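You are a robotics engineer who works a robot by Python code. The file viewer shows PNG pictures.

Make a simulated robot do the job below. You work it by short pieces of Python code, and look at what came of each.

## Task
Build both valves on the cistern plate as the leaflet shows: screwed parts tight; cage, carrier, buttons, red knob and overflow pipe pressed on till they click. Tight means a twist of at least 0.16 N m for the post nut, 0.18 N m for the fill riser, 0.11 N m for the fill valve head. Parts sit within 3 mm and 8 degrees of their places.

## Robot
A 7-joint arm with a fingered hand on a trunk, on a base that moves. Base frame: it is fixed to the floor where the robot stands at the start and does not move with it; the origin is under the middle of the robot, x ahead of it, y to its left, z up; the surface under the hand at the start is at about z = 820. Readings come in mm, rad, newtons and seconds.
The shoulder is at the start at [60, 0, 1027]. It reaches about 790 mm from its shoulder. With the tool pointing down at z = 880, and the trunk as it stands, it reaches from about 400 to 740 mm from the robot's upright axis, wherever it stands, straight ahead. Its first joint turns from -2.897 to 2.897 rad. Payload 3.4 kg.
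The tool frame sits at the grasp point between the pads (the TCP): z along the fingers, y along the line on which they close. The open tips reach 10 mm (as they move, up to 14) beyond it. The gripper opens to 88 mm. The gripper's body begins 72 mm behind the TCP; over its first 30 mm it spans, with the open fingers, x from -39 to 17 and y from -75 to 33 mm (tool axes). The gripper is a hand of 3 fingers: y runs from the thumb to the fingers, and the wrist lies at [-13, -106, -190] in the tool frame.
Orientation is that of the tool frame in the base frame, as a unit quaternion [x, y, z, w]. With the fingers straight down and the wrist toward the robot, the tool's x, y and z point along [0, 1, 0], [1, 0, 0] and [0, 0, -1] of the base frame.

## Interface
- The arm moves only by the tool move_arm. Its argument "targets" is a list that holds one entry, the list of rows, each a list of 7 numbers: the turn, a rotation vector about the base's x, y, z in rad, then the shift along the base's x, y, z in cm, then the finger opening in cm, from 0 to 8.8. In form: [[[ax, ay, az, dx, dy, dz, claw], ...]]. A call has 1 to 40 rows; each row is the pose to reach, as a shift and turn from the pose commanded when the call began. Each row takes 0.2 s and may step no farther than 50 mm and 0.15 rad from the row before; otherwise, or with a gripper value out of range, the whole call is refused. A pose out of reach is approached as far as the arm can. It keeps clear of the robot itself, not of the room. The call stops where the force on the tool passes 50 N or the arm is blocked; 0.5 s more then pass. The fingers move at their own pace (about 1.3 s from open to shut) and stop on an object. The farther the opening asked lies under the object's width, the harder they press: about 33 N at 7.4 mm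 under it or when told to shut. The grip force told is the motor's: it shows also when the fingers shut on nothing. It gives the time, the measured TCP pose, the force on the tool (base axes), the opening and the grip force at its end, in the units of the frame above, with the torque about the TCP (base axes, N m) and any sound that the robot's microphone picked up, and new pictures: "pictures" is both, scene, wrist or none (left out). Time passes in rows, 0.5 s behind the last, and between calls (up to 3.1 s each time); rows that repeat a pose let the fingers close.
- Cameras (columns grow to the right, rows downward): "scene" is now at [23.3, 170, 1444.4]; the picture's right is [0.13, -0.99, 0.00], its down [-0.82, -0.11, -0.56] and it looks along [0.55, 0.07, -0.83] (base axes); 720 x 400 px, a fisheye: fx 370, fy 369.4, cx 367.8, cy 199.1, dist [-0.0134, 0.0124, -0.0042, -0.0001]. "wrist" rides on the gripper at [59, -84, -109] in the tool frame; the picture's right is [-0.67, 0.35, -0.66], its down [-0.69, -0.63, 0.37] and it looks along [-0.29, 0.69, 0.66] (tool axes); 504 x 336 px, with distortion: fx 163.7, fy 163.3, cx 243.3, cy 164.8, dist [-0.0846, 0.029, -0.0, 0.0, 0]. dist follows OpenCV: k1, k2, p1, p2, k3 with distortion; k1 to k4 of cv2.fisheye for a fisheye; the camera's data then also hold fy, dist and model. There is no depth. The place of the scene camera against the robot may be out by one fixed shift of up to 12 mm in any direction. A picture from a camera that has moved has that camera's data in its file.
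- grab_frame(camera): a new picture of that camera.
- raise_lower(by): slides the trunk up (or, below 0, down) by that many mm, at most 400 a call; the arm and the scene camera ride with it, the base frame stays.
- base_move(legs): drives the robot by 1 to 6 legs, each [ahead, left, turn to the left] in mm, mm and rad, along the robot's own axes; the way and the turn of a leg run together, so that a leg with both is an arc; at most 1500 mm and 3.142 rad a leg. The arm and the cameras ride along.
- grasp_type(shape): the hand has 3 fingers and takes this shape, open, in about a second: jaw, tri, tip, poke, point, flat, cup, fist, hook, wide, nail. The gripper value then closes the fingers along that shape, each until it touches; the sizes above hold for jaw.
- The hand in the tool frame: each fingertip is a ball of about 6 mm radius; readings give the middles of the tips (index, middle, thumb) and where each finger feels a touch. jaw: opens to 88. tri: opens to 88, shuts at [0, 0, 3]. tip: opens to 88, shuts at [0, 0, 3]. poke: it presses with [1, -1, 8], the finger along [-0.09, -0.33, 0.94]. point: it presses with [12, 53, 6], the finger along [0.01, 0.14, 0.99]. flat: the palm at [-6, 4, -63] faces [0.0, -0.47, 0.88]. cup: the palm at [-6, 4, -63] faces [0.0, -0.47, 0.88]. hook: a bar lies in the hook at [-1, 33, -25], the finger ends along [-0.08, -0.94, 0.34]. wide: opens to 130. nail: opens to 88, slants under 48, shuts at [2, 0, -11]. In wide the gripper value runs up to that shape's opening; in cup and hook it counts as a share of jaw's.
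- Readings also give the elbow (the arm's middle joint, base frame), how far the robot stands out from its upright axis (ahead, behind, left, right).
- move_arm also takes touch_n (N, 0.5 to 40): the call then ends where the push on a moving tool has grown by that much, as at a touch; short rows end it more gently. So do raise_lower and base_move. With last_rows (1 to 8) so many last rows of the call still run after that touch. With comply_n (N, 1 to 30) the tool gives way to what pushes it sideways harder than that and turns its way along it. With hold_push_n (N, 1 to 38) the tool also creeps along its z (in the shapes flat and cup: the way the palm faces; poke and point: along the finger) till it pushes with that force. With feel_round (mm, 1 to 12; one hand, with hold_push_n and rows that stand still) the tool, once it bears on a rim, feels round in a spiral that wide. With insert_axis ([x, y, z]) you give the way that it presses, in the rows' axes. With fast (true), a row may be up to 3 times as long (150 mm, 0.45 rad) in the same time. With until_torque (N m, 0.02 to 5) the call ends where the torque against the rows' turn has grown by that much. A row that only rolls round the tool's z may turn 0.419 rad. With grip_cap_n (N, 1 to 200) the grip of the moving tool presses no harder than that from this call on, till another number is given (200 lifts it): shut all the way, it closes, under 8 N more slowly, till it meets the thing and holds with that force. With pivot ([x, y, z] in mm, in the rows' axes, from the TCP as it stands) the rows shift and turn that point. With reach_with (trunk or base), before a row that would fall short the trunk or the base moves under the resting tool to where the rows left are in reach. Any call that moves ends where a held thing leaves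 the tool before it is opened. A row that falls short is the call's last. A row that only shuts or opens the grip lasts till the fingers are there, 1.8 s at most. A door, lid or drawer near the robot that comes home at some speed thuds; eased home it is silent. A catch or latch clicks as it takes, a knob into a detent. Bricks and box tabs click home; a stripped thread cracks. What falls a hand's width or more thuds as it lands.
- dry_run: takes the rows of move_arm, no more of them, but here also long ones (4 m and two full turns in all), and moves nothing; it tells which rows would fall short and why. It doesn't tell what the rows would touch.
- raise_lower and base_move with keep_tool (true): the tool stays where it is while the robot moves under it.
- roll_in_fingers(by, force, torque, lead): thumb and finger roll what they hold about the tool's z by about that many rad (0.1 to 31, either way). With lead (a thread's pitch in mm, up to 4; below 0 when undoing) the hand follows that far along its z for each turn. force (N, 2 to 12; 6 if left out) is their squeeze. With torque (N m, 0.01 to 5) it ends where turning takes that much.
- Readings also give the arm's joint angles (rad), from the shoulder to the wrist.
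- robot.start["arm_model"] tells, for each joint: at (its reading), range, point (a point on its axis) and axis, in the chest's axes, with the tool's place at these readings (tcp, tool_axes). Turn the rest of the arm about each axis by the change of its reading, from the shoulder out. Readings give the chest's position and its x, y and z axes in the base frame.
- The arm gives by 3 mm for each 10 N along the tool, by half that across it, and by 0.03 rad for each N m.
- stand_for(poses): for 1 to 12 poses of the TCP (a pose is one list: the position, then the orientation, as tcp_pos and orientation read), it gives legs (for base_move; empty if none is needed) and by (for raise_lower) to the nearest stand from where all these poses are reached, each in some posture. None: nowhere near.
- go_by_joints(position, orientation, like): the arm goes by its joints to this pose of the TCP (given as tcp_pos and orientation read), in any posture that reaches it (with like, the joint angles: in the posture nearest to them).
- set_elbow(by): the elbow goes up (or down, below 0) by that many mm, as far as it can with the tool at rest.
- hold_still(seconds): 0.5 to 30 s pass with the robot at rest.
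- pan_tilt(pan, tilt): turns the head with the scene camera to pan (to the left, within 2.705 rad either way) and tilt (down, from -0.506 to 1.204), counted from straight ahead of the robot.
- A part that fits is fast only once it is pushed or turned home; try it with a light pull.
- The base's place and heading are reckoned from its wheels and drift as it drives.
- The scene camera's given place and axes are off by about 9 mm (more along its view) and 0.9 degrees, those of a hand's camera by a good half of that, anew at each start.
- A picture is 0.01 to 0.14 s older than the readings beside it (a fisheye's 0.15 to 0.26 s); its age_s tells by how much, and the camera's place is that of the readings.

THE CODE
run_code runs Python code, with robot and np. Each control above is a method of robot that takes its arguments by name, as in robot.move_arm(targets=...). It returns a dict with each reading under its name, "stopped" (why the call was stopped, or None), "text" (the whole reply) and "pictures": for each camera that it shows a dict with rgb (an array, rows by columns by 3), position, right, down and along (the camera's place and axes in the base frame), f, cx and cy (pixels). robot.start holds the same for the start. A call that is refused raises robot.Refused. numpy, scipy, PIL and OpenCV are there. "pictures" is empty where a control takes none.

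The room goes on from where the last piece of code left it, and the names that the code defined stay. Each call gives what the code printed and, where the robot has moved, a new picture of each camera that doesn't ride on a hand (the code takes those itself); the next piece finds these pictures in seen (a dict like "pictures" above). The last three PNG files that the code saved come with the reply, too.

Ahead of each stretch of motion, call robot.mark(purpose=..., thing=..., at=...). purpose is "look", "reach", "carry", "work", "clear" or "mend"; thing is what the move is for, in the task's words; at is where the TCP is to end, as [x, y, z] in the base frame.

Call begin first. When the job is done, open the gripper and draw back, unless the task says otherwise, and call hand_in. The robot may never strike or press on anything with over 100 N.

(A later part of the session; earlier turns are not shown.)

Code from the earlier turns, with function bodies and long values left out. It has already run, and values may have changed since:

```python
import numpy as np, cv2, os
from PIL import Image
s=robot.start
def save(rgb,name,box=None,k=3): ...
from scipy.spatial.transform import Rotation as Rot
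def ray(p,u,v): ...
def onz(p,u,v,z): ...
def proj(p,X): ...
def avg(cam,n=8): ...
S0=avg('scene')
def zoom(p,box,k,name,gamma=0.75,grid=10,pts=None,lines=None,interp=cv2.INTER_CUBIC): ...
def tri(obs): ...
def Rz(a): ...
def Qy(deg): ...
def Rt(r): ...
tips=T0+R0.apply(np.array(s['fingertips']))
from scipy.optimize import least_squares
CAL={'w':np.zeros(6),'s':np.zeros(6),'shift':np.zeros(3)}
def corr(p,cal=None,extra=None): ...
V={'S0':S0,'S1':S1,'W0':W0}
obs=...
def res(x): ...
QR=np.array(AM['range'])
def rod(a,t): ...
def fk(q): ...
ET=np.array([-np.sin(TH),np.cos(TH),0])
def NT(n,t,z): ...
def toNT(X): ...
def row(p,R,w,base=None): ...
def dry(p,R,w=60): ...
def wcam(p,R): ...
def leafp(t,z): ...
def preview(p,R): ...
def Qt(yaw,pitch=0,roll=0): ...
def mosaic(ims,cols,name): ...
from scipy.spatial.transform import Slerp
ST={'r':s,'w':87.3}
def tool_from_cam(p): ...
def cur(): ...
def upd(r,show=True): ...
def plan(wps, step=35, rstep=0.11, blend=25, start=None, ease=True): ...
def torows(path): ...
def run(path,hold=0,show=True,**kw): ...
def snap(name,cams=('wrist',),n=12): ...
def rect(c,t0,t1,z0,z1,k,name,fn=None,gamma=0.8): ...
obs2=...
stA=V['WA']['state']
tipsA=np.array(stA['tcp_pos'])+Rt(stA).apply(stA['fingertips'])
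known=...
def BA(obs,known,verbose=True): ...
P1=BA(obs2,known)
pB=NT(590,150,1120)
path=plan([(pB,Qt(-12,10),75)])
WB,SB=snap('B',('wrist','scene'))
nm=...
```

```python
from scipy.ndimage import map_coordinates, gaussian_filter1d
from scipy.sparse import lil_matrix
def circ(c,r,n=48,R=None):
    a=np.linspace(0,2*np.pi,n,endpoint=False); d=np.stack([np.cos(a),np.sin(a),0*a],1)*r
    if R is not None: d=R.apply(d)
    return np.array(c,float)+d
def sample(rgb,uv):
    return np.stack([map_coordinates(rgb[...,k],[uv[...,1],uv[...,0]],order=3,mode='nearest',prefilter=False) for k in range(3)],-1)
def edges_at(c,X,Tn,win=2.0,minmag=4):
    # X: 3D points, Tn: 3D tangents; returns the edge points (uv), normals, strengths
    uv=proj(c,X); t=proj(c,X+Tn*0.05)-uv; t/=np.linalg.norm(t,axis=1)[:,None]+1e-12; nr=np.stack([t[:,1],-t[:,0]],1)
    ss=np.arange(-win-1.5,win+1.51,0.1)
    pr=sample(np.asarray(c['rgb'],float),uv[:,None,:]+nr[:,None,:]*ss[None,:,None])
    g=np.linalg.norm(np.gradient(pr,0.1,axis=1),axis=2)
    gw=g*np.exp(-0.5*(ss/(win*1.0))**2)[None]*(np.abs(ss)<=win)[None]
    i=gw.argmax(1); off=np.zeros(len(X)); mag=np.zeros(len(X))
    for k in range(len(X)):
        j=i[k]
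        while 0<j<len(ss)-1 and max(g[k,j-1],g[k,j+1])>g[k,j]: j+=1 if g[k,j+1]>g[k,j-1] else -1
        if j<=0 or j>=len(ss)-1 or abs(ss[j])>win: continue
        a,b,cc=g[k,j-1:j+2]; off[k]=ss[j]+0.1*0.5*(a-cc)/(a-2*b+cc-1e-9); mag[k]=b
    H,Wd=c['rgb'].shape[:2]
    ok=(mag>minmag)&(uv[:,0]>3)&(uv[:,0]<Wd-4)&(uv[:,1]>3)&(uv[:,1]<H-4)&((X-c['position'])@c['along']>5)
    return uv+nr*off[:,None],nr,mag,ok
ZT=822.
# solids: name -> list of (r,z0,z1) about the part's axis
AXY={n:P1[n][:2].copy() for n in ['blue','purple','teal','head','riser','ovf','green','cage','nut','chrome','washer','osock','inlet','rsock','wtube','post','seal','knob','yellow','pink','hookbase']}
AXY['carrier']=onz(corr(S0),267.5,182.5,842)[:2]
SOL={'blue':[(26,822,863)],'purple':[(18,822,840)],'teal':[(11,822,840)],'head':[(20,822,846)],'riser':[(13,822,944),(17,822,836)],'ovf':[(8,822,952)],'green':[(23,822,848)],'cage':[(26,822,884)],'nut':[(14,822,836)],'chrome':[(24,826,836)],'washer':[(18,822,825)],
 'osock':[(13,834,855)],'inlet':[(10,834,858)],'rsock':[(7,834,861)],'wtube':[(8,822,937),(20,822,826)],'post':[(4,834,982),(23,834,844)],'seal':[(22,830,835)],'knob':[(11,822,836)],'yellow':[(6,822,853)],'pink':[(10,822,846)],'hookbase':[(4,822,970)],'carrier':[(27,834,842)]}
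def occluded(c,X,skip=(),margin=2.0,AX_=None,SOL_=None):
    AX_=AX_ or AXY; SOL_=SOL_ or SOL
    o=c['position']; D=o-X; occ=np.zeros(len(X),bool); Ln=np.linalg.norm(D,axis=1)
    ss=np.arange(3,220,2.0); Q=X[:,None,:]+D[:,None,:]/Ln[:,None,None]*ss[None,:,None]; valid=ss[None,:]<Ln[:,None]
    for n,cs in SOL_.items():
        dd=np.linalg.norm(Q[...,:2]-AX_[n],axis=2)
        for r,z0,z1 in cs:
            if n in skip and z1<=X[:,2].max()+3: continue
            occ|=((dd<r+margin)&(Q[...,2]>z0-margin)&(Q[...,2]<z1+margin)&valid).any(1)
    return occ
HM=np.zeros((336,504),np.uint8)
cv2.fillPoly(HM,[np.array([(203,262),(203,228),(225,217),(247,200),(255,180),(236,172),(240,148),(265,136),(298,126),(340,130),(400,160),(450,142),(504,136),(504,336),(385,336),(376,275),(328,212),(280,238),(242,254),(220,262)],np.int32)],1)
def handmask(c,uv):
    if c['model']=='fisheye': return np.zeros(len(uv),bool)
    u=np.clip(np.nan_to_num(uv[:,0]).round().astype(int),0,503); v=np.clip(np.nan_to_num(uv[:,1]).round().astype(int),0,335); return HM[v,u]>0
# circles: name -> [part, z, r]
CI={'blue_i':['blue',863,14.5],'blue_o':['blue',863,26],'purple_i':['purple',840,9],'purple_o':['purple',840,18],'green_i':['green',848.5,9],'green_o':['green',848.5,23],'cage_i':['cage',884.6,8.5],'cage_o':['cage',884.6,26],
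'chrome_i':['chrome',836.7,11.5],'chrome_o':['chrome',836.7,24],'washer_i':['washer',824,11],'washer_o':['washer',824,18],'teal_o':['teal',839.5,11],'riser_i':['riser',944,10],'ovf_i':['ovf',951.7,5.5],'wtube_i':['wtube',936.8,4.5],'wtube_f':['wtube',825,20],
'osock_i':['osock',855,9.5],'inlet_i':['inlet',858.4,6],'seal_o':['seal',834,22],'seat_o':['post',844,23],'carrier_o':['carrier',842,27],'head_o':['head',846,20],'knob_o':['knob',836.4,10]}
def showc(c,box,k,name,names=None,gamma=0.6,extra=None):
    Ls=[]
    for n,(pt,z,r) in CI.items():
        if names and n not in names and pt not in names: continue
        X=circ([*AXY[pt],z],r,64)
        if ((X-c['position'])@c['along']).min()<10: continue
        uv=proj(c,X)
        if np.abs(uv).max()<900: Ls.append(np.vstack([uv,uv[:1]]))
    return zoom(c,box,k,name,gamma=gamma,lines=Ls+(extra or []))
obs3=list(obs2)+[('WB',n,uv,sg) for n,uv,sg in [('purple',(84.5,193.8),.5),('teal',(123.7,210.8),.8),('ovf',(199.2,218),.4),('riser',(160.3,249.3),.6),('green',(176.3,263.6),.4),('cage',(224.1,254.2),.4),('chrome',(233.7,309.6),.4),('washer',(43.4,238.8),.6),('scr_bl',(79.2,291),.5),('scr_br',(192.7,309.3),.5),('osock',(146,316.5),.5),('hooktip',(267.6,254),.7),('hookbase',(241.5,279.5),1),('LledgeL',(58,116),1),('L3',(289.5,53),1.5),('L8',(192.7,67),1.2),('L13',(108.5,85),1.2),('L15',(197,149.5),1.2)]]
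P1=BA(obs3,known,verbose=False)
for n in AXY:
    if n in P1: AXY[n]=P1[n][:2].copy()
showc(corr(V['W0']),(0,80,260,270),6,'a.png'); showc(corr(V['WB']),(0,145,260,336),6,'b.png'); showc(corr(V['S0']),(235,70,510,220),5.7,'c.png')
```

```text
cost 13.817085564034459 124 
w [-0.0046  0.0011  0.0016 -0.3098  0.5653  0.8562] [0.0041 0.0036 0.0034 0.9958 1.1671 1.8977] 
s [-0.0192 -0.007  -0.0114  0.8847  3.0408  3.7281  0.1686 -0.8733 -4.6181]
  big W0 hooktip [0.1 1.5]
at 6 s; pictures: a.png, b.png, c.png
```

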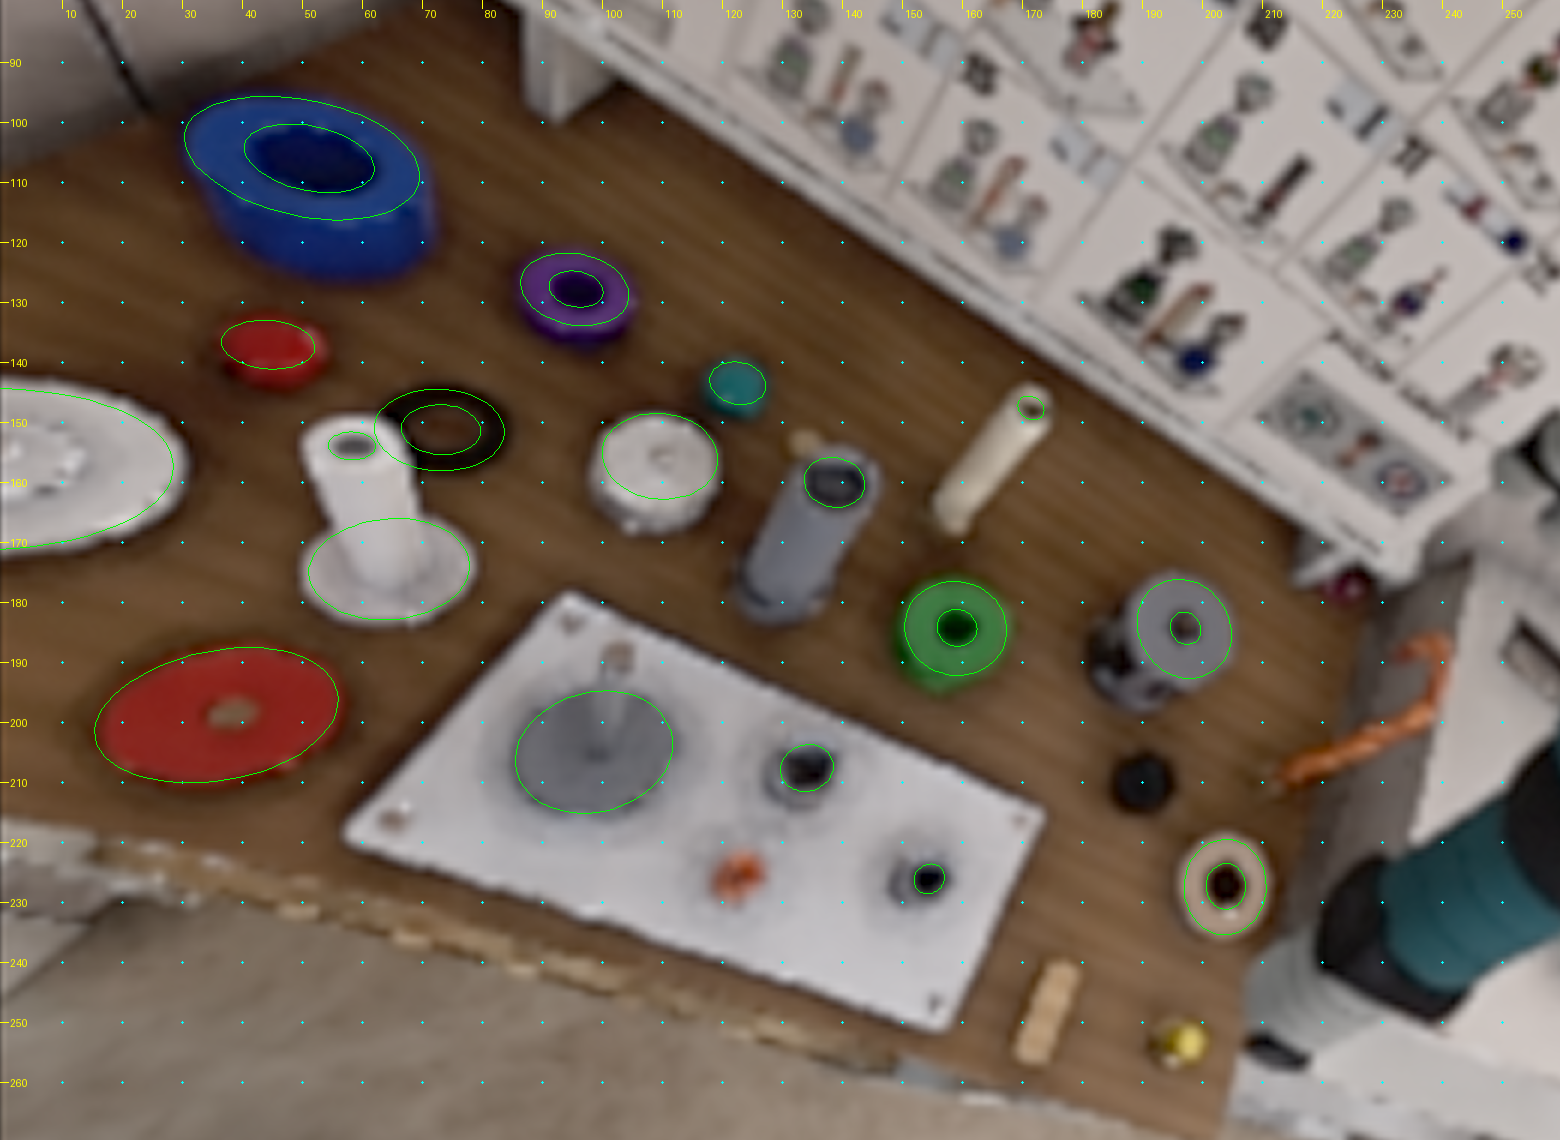

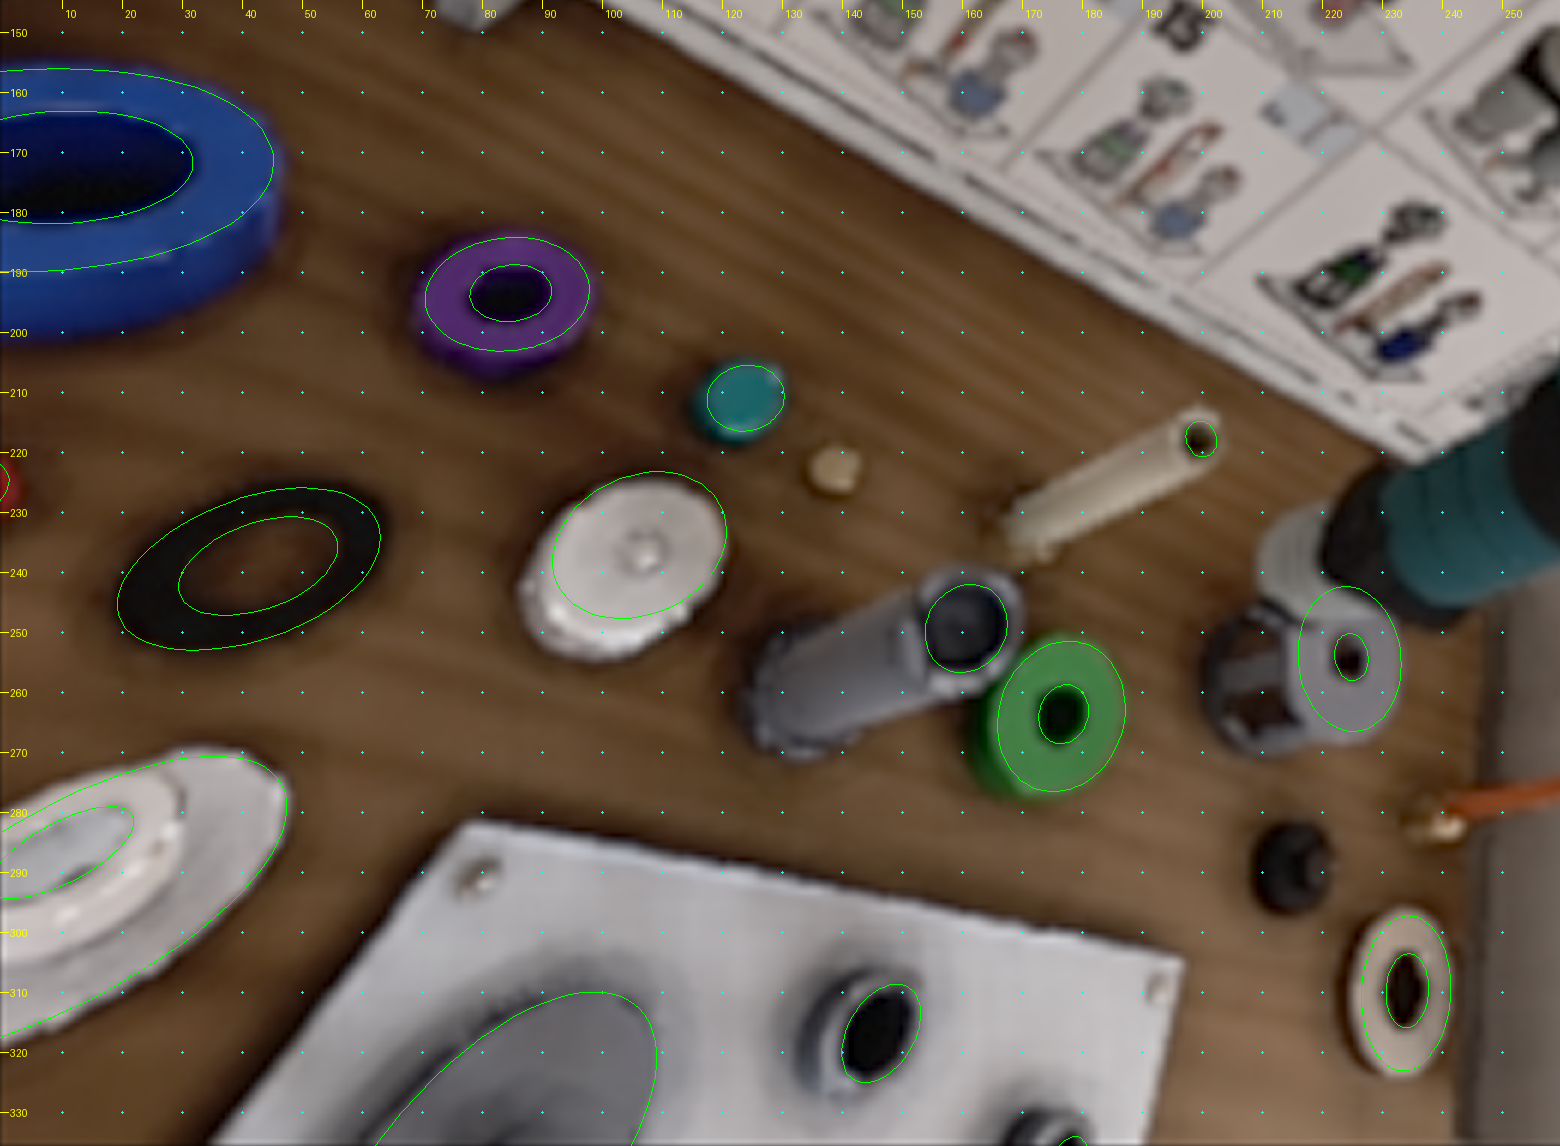

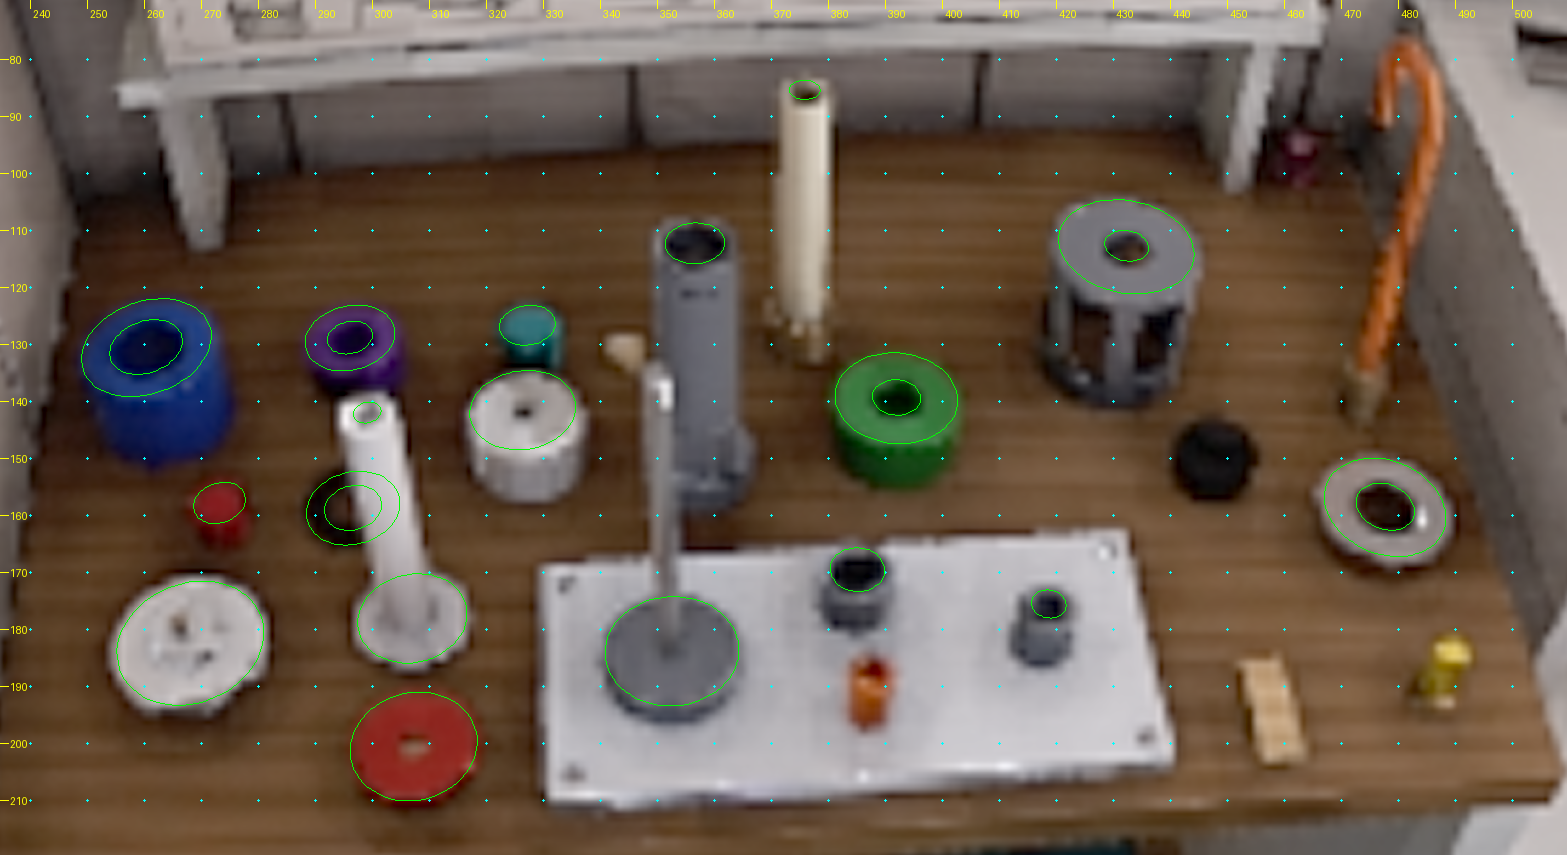

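```python
def toolcam(c):
    st=c['state']; T=np.array(st['tcp_pos']); R=Rt(st); q=dict(c)
    q.update(position=R.inv().apply(c['position']-T),right=R.inv().apply(c['right']),down=R.inv().apply(c['down']),along=R.inv().apply(c['along'])); return q
V['W0']['state']={k:v for k,v in s.items() if k!='pictures'}; V['S0']['state']=V['W0']['state']; V['S1']['state']=V['W0']['state']
wt=toolcam(corr(V['WA'])); print(wt['position'])
def onx(c,u,v,x):
    d=ray(c,u,v); o=c['position']; return o+d*(x-o[0])/d[0]
for n,(u,v,x,rad) in dict(tIP=(230,236,0,14),tMCP=(264,218,-2,16),tblob=(295,192,-4,26),tbase=(325,180,-6,28),iDIP=(256,157,6,6),iPIP=(268,149,8,7),iMCP=(298,141,12,10),back=(330,145,10,12)).items():
    X=onx(wt,u,v,x); print(n,X.round(0),'r',round(rad*((X-wt['position'])@wt['along'])/163.7,1))
HB=[]
def box_pts(lo,hi,step=8):
    g=np.stack(np.meshgrid(*[np.linspace(a,b,max(2,int((b-a)/step)+1)) for a,b in zip(lo,hi)],indexing='ij'),-1).reshape(-1,3)
    m=((g==np.array(lo))|(g==np.array(hi))).any(1); return g[m]
def chain(ps,rs,step=5):
    o=[]
    for i in range(len(ps)-1):
        a,b=np.array(ps[i],float),np.array(ps[i+1],float); n=max(2,int(np.linalg.norm(b-a)/step)+1)
        for u in np.linspace(0,1,n): o.append([*(a+(b-a)*u),rs[i]+(rs[i+1]-rs[i])*u])
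    return np.array(o)
A7=np.array([0,0.6014,0.7989]); WR=np.array([-13,-106,-190.])
def disc(c,ax,r,n=20):
    e1=np.cross(ax,[1,0,0]); e1/=np.linalg.norm(e1); e2=np.cross(ax,e1); a=np.linspace(0,2*np.pi,n,endpoint=False)
    return c+r*(np.cos(a)[:,None]*e1+np.sin(a)[:,None]*e2)
ims=[]
for vn,box in (('S1',(350,0,500,170)),('SA',(440,50,560,180)),('SB',(260,40,400,180))):
    c=toolcam(corr(V[vn])); Ls=[]
    for d_,r_ in ((50,40),(70,40),(95,40)):
        uv=proj(c,disc(WR+A7*d_,A7,r_,40)); Ls.append(np.vstack([uv,uv[:1]]))
    ims.append(zoom(c,box,5,None,gamma=0.5,lines=Ls,pts=proj(c,[WR,[59,-84,-109],[0,-50,0],[0,-50,-72],[-39,-75,-102],[17,-75,-102]])))
mosaic(ims,3,'a.png')
```

```text
[  58.27485752  -84.68093271 -109.29337442]
tIP [  0. -43. -14.] r 9.3
tMCP [ -2. -32. -39.] r 9.8
tblob [ -4. -15. -57.] r 16.0
tbase [ -6. -10. -76.] r 15.8
iDIP [ 6. 42. -8.] r 6.2
iPIP [  8.  40. -27.] r 6.6
iMCP [ 12.  16. -66.] r 6.8
back [ 10.  -3. -87.] r 6.2
at 6 s; pictures: none, as the robot has not moved
```

```python
mosaic(ims,3,'h.png'); print(Image.open('h.png').size)
im=Image.open('h.png'); im.resize((1600,int(im.height*1600/im.width))).save('h2.png'); os.remove('h.png')
```

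```text
(2250, 850)
at 6 s; pictures: h2.png
```

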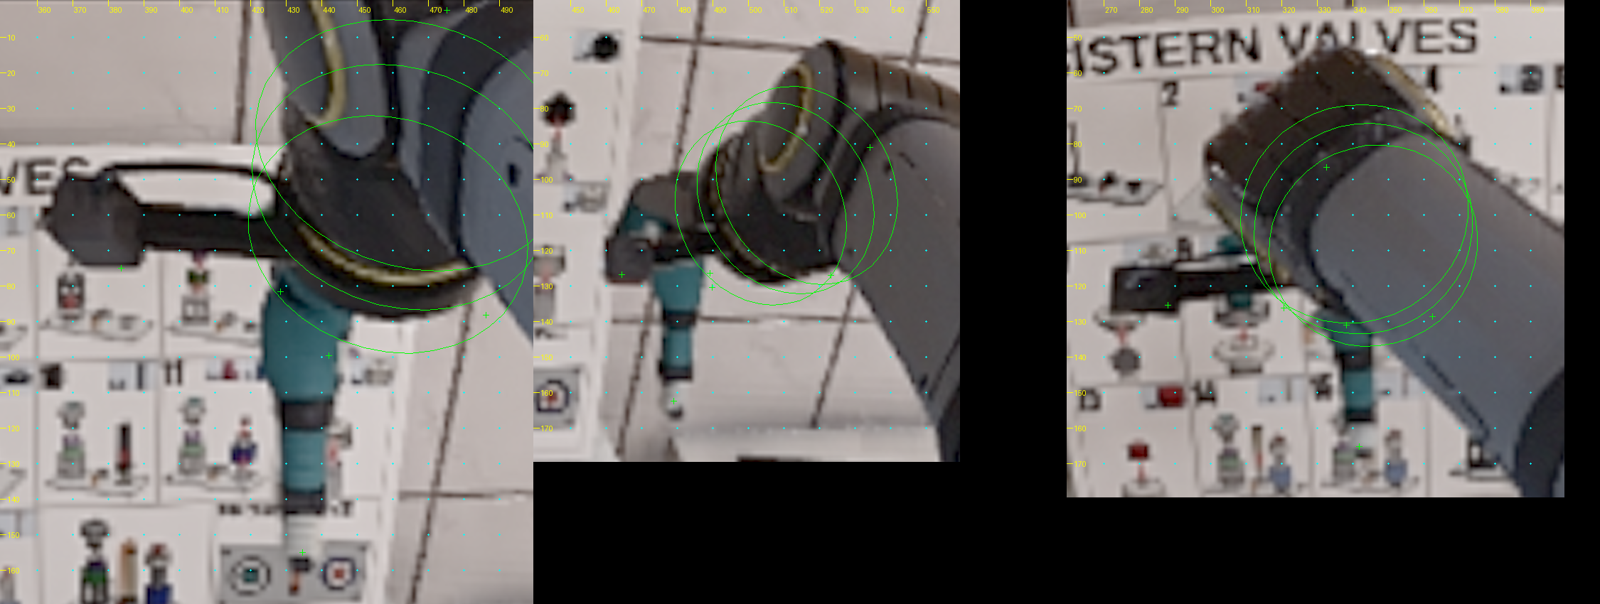

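```python
c0=corr(V['S0'])
print('table',[toNT(onz(c0,u,v,822)).round(0)[:2] for u,v in [(232,225),(237,180),(249,104),(470,92),(508,206),(270.5,113)]])
def ont(c,u,v,t):
    d=ray(c,u,v); o=c['position']; return o+d*(t-o@ET)/(d@ET)
print('panel',[toNT(ont(c0,u,v,398)).round(0) for u,v in [(168,68),(190,112),(219,35),(208,6)]])
print('shelf',[toNT(ont(corr(V['SA']),u,v,-179)).round(0) for u,v in [(478.5,172.5),(517,261)]])
def handpts(w=60,tips_=None):
    h=w/2+6
    th,ix_,mi=(np.array([0,-h,2.]),np.array([5,h,2.]),np.array([-9,h,2.])) if tips_ is None else (np.array(tips_[2]),np.array(tips_[0]),np.array(tips_[1]))
    k=(50-h)/44.
    parts=[chain([th,th+[0,5-12*k,-15],[-2,-32+8*k,-39],[-4,-15,-57],[-6,-10,-76]],[6.5,8.5,10,16,17]),
      chain([ix_,ix_+[1,-4+12*k,-11],[8,40-12*k,-27],[11,18,-66]],[6,6.5,7.5,9.5]),
      chain([mi,mi+[-1,-4+12*k,-11],[-12,41-12*k,-28],[-13,20,-68]],[6,6.5,7.5,9.5])]
    for x in (4,-11,-26): parts.append(chain([[x,20,-84],[x,-5,-92],[x,-40,-112]],[13,17,17],step=8))
    for d_ in (20,40,60,76): parts.append(np.c_[disc(WR+A7*d_,A7,25,12),np.full(12,10.)])
    parts.append(chain([[65,-91,-116],[65,-91,-116.1]],[18,18])); parts.append(chain([[60,-90,-120],[15,-72,-130]],[9,9]))
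    parts.append(np.array([[*WR,48.]]))
    return np.vstack(parts)
SH=np.array([59.2,0.6,1026.4])
def ik(p,R,q0,iters=80,chest=None):
    chest=np.array(ST['r']['chest position']) if chest is None else chest
    q=np.array(q0,float); pt=np.array(p)-chest; Rm=R.as_matrix()
    for i in range(iters):
        tp,tR,pts,axs=fk(q); e=np.r_[(pt-tp)/200,Rot.from_matrix(Rm@tR.T).as_rotvec()]
        if np.abs(e).max()<1e-3: break
        J=np.vstack([np.cross(axs,tp-pts).T/200,axs.T]); Ji=J.T@np.linalg.inv(J@J.T+1e-3*np.eye(6))
        dq=Ji@e+(np.eye(7)-Ji@J)@(-0.2*q*np.array([0,0,1,0,0,0,0])); dq*=min(1,0.3/np.abs(dq).max()); q=np.clip(q+dq,QR[:,0],QR[:,1])
    return q,np.abs(e).max()<5e-3,fk(q)[2]+chest
def forearm(p,R):
    w=np.array(p)+R.apply(WR); sh=np.array(ST['r']['chest position'])+[60.5,-0.6,0.3]; d=w-sh; D=np.linalg.norm(d); u=d/D
    a=(263**2-312**2+min(D,574)**2)/(2*min(D,574)); hgt=np.sqrt(max(263**2-a*a,0)); up=np.array([0,0,1.])-u*u[2]; up/=np.linalg.norm(up)
    e=sh+u*a+up*hgt*0.9
    return chain([w,e],[38,55],step=20),D
BOX={'table':([438,-178,700],[800,402,ZT]),'wallL':([380,400,0],[900,500,2000]),'panel':([385,365,1060],[545,402,1220]),'wallB':([795,-900,0],[900,500,2000]),'shelf':([480,-900,0],[795,-177,912]),
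 'ledge':([673,-104,943],[765,346,955]),'legR':([715,-108,ZT],[770,-92,945]),'legL':([715,332,ZT],[770,348,945]),'plate':([429,-13,ZT],[524,198,834])}
for i,z in enumerate(range(955,1255,30)): BOX['leaf%d'%i]=([677+(z-955)*.155,-92,z],[700+(z-955)*.155,334,z+30])
XSOL={'hook2':np.array([[*P1['hooktip'],4],[*(P1['hooktip']+[0,0,20]),4],[*(P1['hooktip']+[0,0,38]),5],[*P1['hooktop'],5],[*((P1['hooktip']+P1['hookbase'])/2*[1,1,0]+[0,0,970]),12]])}
def clear(p,R,w=60,skip=(),tips_=None,held=None,top=3):
    H=handpts(w,tips_); X=np.c_[np.array(p)+R.apply(H[:,:3]),H[:,3]]; fa,D=forearm(p,R); X=np.vstack([X,fa])
    if held is not None: X=np.vstack([X,np.c_[np.array(p)+R.apply(held[:,:3]),held[:,3]]])
    out={}
    for n,cs in SOL.items():
        if n in skip: continue
        dd=np.linalg.norm(X[:,:2]-AXY[n],axis=1); m=1e9
        for r,z0,z1 in cs:
            a=dd-r; b=np.maximum(z0-X[:,2],X[:,2]-z1); m=min(m,(np.hypot(np.maximum(a,0),np.maximum(b,0))+np.minimum(np.maximum(a,b),0)-X[:,3]).min())
        out[n]=m
    Y=toNT(X[:,:3])
    for n,(lo,hi) in BOX.items():
        if n in skip: continue
        q=np.maximum(np.array(lo)-Y,Y-np.array(hi)); out[n]=(np.linalg.norm(np.maximum(q,0),axis=1)+np.minimum(q.max(1),0)-X[:,3]).min()
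    for n,Sp in XSOL.items():
        if n in skip: continue
        out[n]=(np.linalg.norm(X[:,None,:3]-Sp[None,:,:3],axis=2)-X[:,None,3]-Sp[None,:,3]).min()
    o=sorted(out.items(),key=lambda kv:kv[1])[:top]
    return [(n,round(float(v),1)) for n,v in o],round(D)
def at(n,z): return np.array([*AXY[n],z],float)
print('cam h',Qt(0,0,-30).apply([59,-84,-109]))
for yaw in (0,-15,-30,-45,-60):
  for roll in (25,32):
    print(yaw,roll,clear(at('seal',833),Qt(yaw,0,roll),58,skip=('seal','table')),clear(at('post',849),Qt(yaw,0,roll),44,skip=('seal','plate','table')))
print(Qt(0,0,30).apply([59,-84,-109]))
```

```text
table [array([414., 399.]), array([524., 402.]), array([764., 405.]), array([ 764., -165.]), array([ 414., -158.]), array([722., 344.])]
panel [array([ 460.,  398., 1172.]), array([ 466.,  398., 1080.]), array([ 688.,  398., 1081.]), array([ 675.,  398., 1155.])]
shelf [array([ 762., -179.,  904.]), array([ 482., -179.,  900.])]
cam h [-105.1596713    84.54497562   64.89676901]
0 25 ([('wtube', 1.9), ('post', 14.8), ('plate', 23.9)], 333) ([('post', -0.6), ('osock', 27.3), ('rsock', 33.3)], 323)
0 32 ([('wtube', 1.6), ('post', 7.4), ('plate', 20.3)], 325) ([('post', -0.5), ('osock', 22.8), ('rsock', 27.0)], 319)
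-15 25 ([('wtube', 3.9), ('plate', 16.6), ('post', 18.4)], 333) ([('post', -0.6), ('osock', 19.1), ('rsock', 36.1)], 312)
-15 32 ([('wtube', 4.4), ('plate', 13.9), ('post', 14.4)], 319) ([('post', -0.5), ('osock', 15.7), ('rsock', 29.4)], 302)
-30 25 ([('wtube', 8.0), ('plate', 10.9), ('post', 23.4)], 346) ([('post', -0.6), ('osock', 13.8), ('rsock', 33.4)], 315)
-30 32 ([('wtube', 8.4), ('plate', 8.7), ('post', 20.8)], 329) ([('post', -0.5), ('osock', 10.5), ('rsock', 27.7)], 300)
-45 25 ([('plate', 6.8), ('wtube', 15.3), ('post', 21.7)], 370) ([('post', -0.6), ('osock', 12.7), ('rsock', 25.5)], 331)
-45 32 ([('plate', 5.1), ('wtube', 15.6), ('post', 19.9)], 351) ([('post', -0.5), ('osock', 10.9), ('rsock', 20.6)], 313)
-60 25 ([('plate', 4.5), ('wtube', 24.1), ('post', 24.9)], 401) ([('post', -0.6), ('osock', 16.4), ('rsock', 18.8)], 357)
-60 32 ([('plate', 3.3), ('post', 24.3), ('wtube', 24.3)], 384) ([('post', -0.5), ('rsock', 15.2), ('osock', 15.8)], 339)
[-81.19643503 -21.78828967 123.89676901]
at 6 s; pictures: none, as the robot has not moved
```

```python
BOX['table']=([414,-162,700],[800,402,ZT]); BOX['panel']=([455,368,1070],[692,402,1180]); BOX['shelf']=([480,-900,0],[795,-175,906]); BOX['wallB']=([765,-900,0],[900,500,2000])
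AXY['seat']=AXY['post']; SOL['seat']=[(23,834,844)]; SOL['post']=[(4,834,983)]
def check(path,skip=(),held=None,sub=3,tips_=None):
    worst={}; p0,R0_=cur(); prev=(p0,R0_,ST['w']); Ds=[]
    for i,(p,R,w) in enumerate(path):
        sl=Slerp([0,1],Rot.concatenate([prev[1],R]))
        for u in np.linspace(0,1,sub+1)[1:]:
            o,D=clear(prev[0]+(p-prev[0])*u,sl(u),prev[2]+(w-prev[2])*u,skip=skip,held=held,top=6,tips_=tips_); Ds.append(D)
            for n,v in o:
                if v<worst.get(n,(1e9,))[0]: worst[n]=(v,i)
        prev=(p,R,w)
    t=robot.dry_run(targets=[torows(path)])['text'].split('\n')[0]
    o=sorted(worst.items(),key=lambda kv:kv[1][0])[:5]
    print('rows',len(path),'D',min(Ds),max(Ds),o,'|',t[:300]); return o[0][1][0],t.startswith('every')
Rs=Qt(-30,0,28); pC=at('seal',1005)+NT(0,5,0)
robot.mark(purpose='reach',thing='red seal',at=list(at('seal',833)))
upd(robot.grasp_type(shape='tip')); ST['w']=88
path=plan([(NT(480,240,1070),Qt(-25,2,20),70),(pC,Rs,62)],blend=35)
m,ok=check(path)
if m>15 and ok:
    run(path); WC,SC=snap('C',('wrist','scene'))
    showc(WC,(0,0,504,336),3,'a.png'); zoom(SC,(240,120,480,340),6,'b.png',gamma=0.6)
```

```text
t 6.7 stop: None | tcp [ 543.7  275.5 1117.9] nt [ 591.   149.2 1117.9] ypr [-11.79 -10.14  -0.16] F [-0.2, -0.1, -0.4] T [-0.01, -0.02, 0.03] w 82.2 g 0.0
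   q [-0.7, 0.346, -0.079, 1.251, -0.536, 0.904, 0.813] chest [-1.3, 1.5, 1026.1] tips [[-0.7, 48.9, 2.3], [-7.4, -3.4, -37.7], [-0.2, -49.9, 0.5]]
rows 8 D 368 502 [('leaf4', (56.5, 0)), ('leaf5', (58.6, 0)), ('post', (58.8, 7)), ('wtube', (63.4, 7)), ('leaf6', (64.4, 0))] | every row is in reach
t 9.2 stop: None | tcp [ 384.3  343.3 1006.8] nt [ 450.4  250.4 1006.8] ypr [-30.05   0.35  28.26] F [0.1, -0.1, 0.4] T [0.0, 0.01, 0.0] w 59.0 g 0.0
   > joints allow a turn about the tool's z of: [2.094, -0.524]
   q [-0.97, 0.052, -0.012, 2.009, -0.888, 0.623, 2.056] chest [-1.6, 1.5, 1026.1] tips [[0.6, 35.7, 2.2], [-7.3, -2.8, -39.6], [0.2, -36.7, 2.2]]
at 9 s; pictures: scene, a.png, b.png
```

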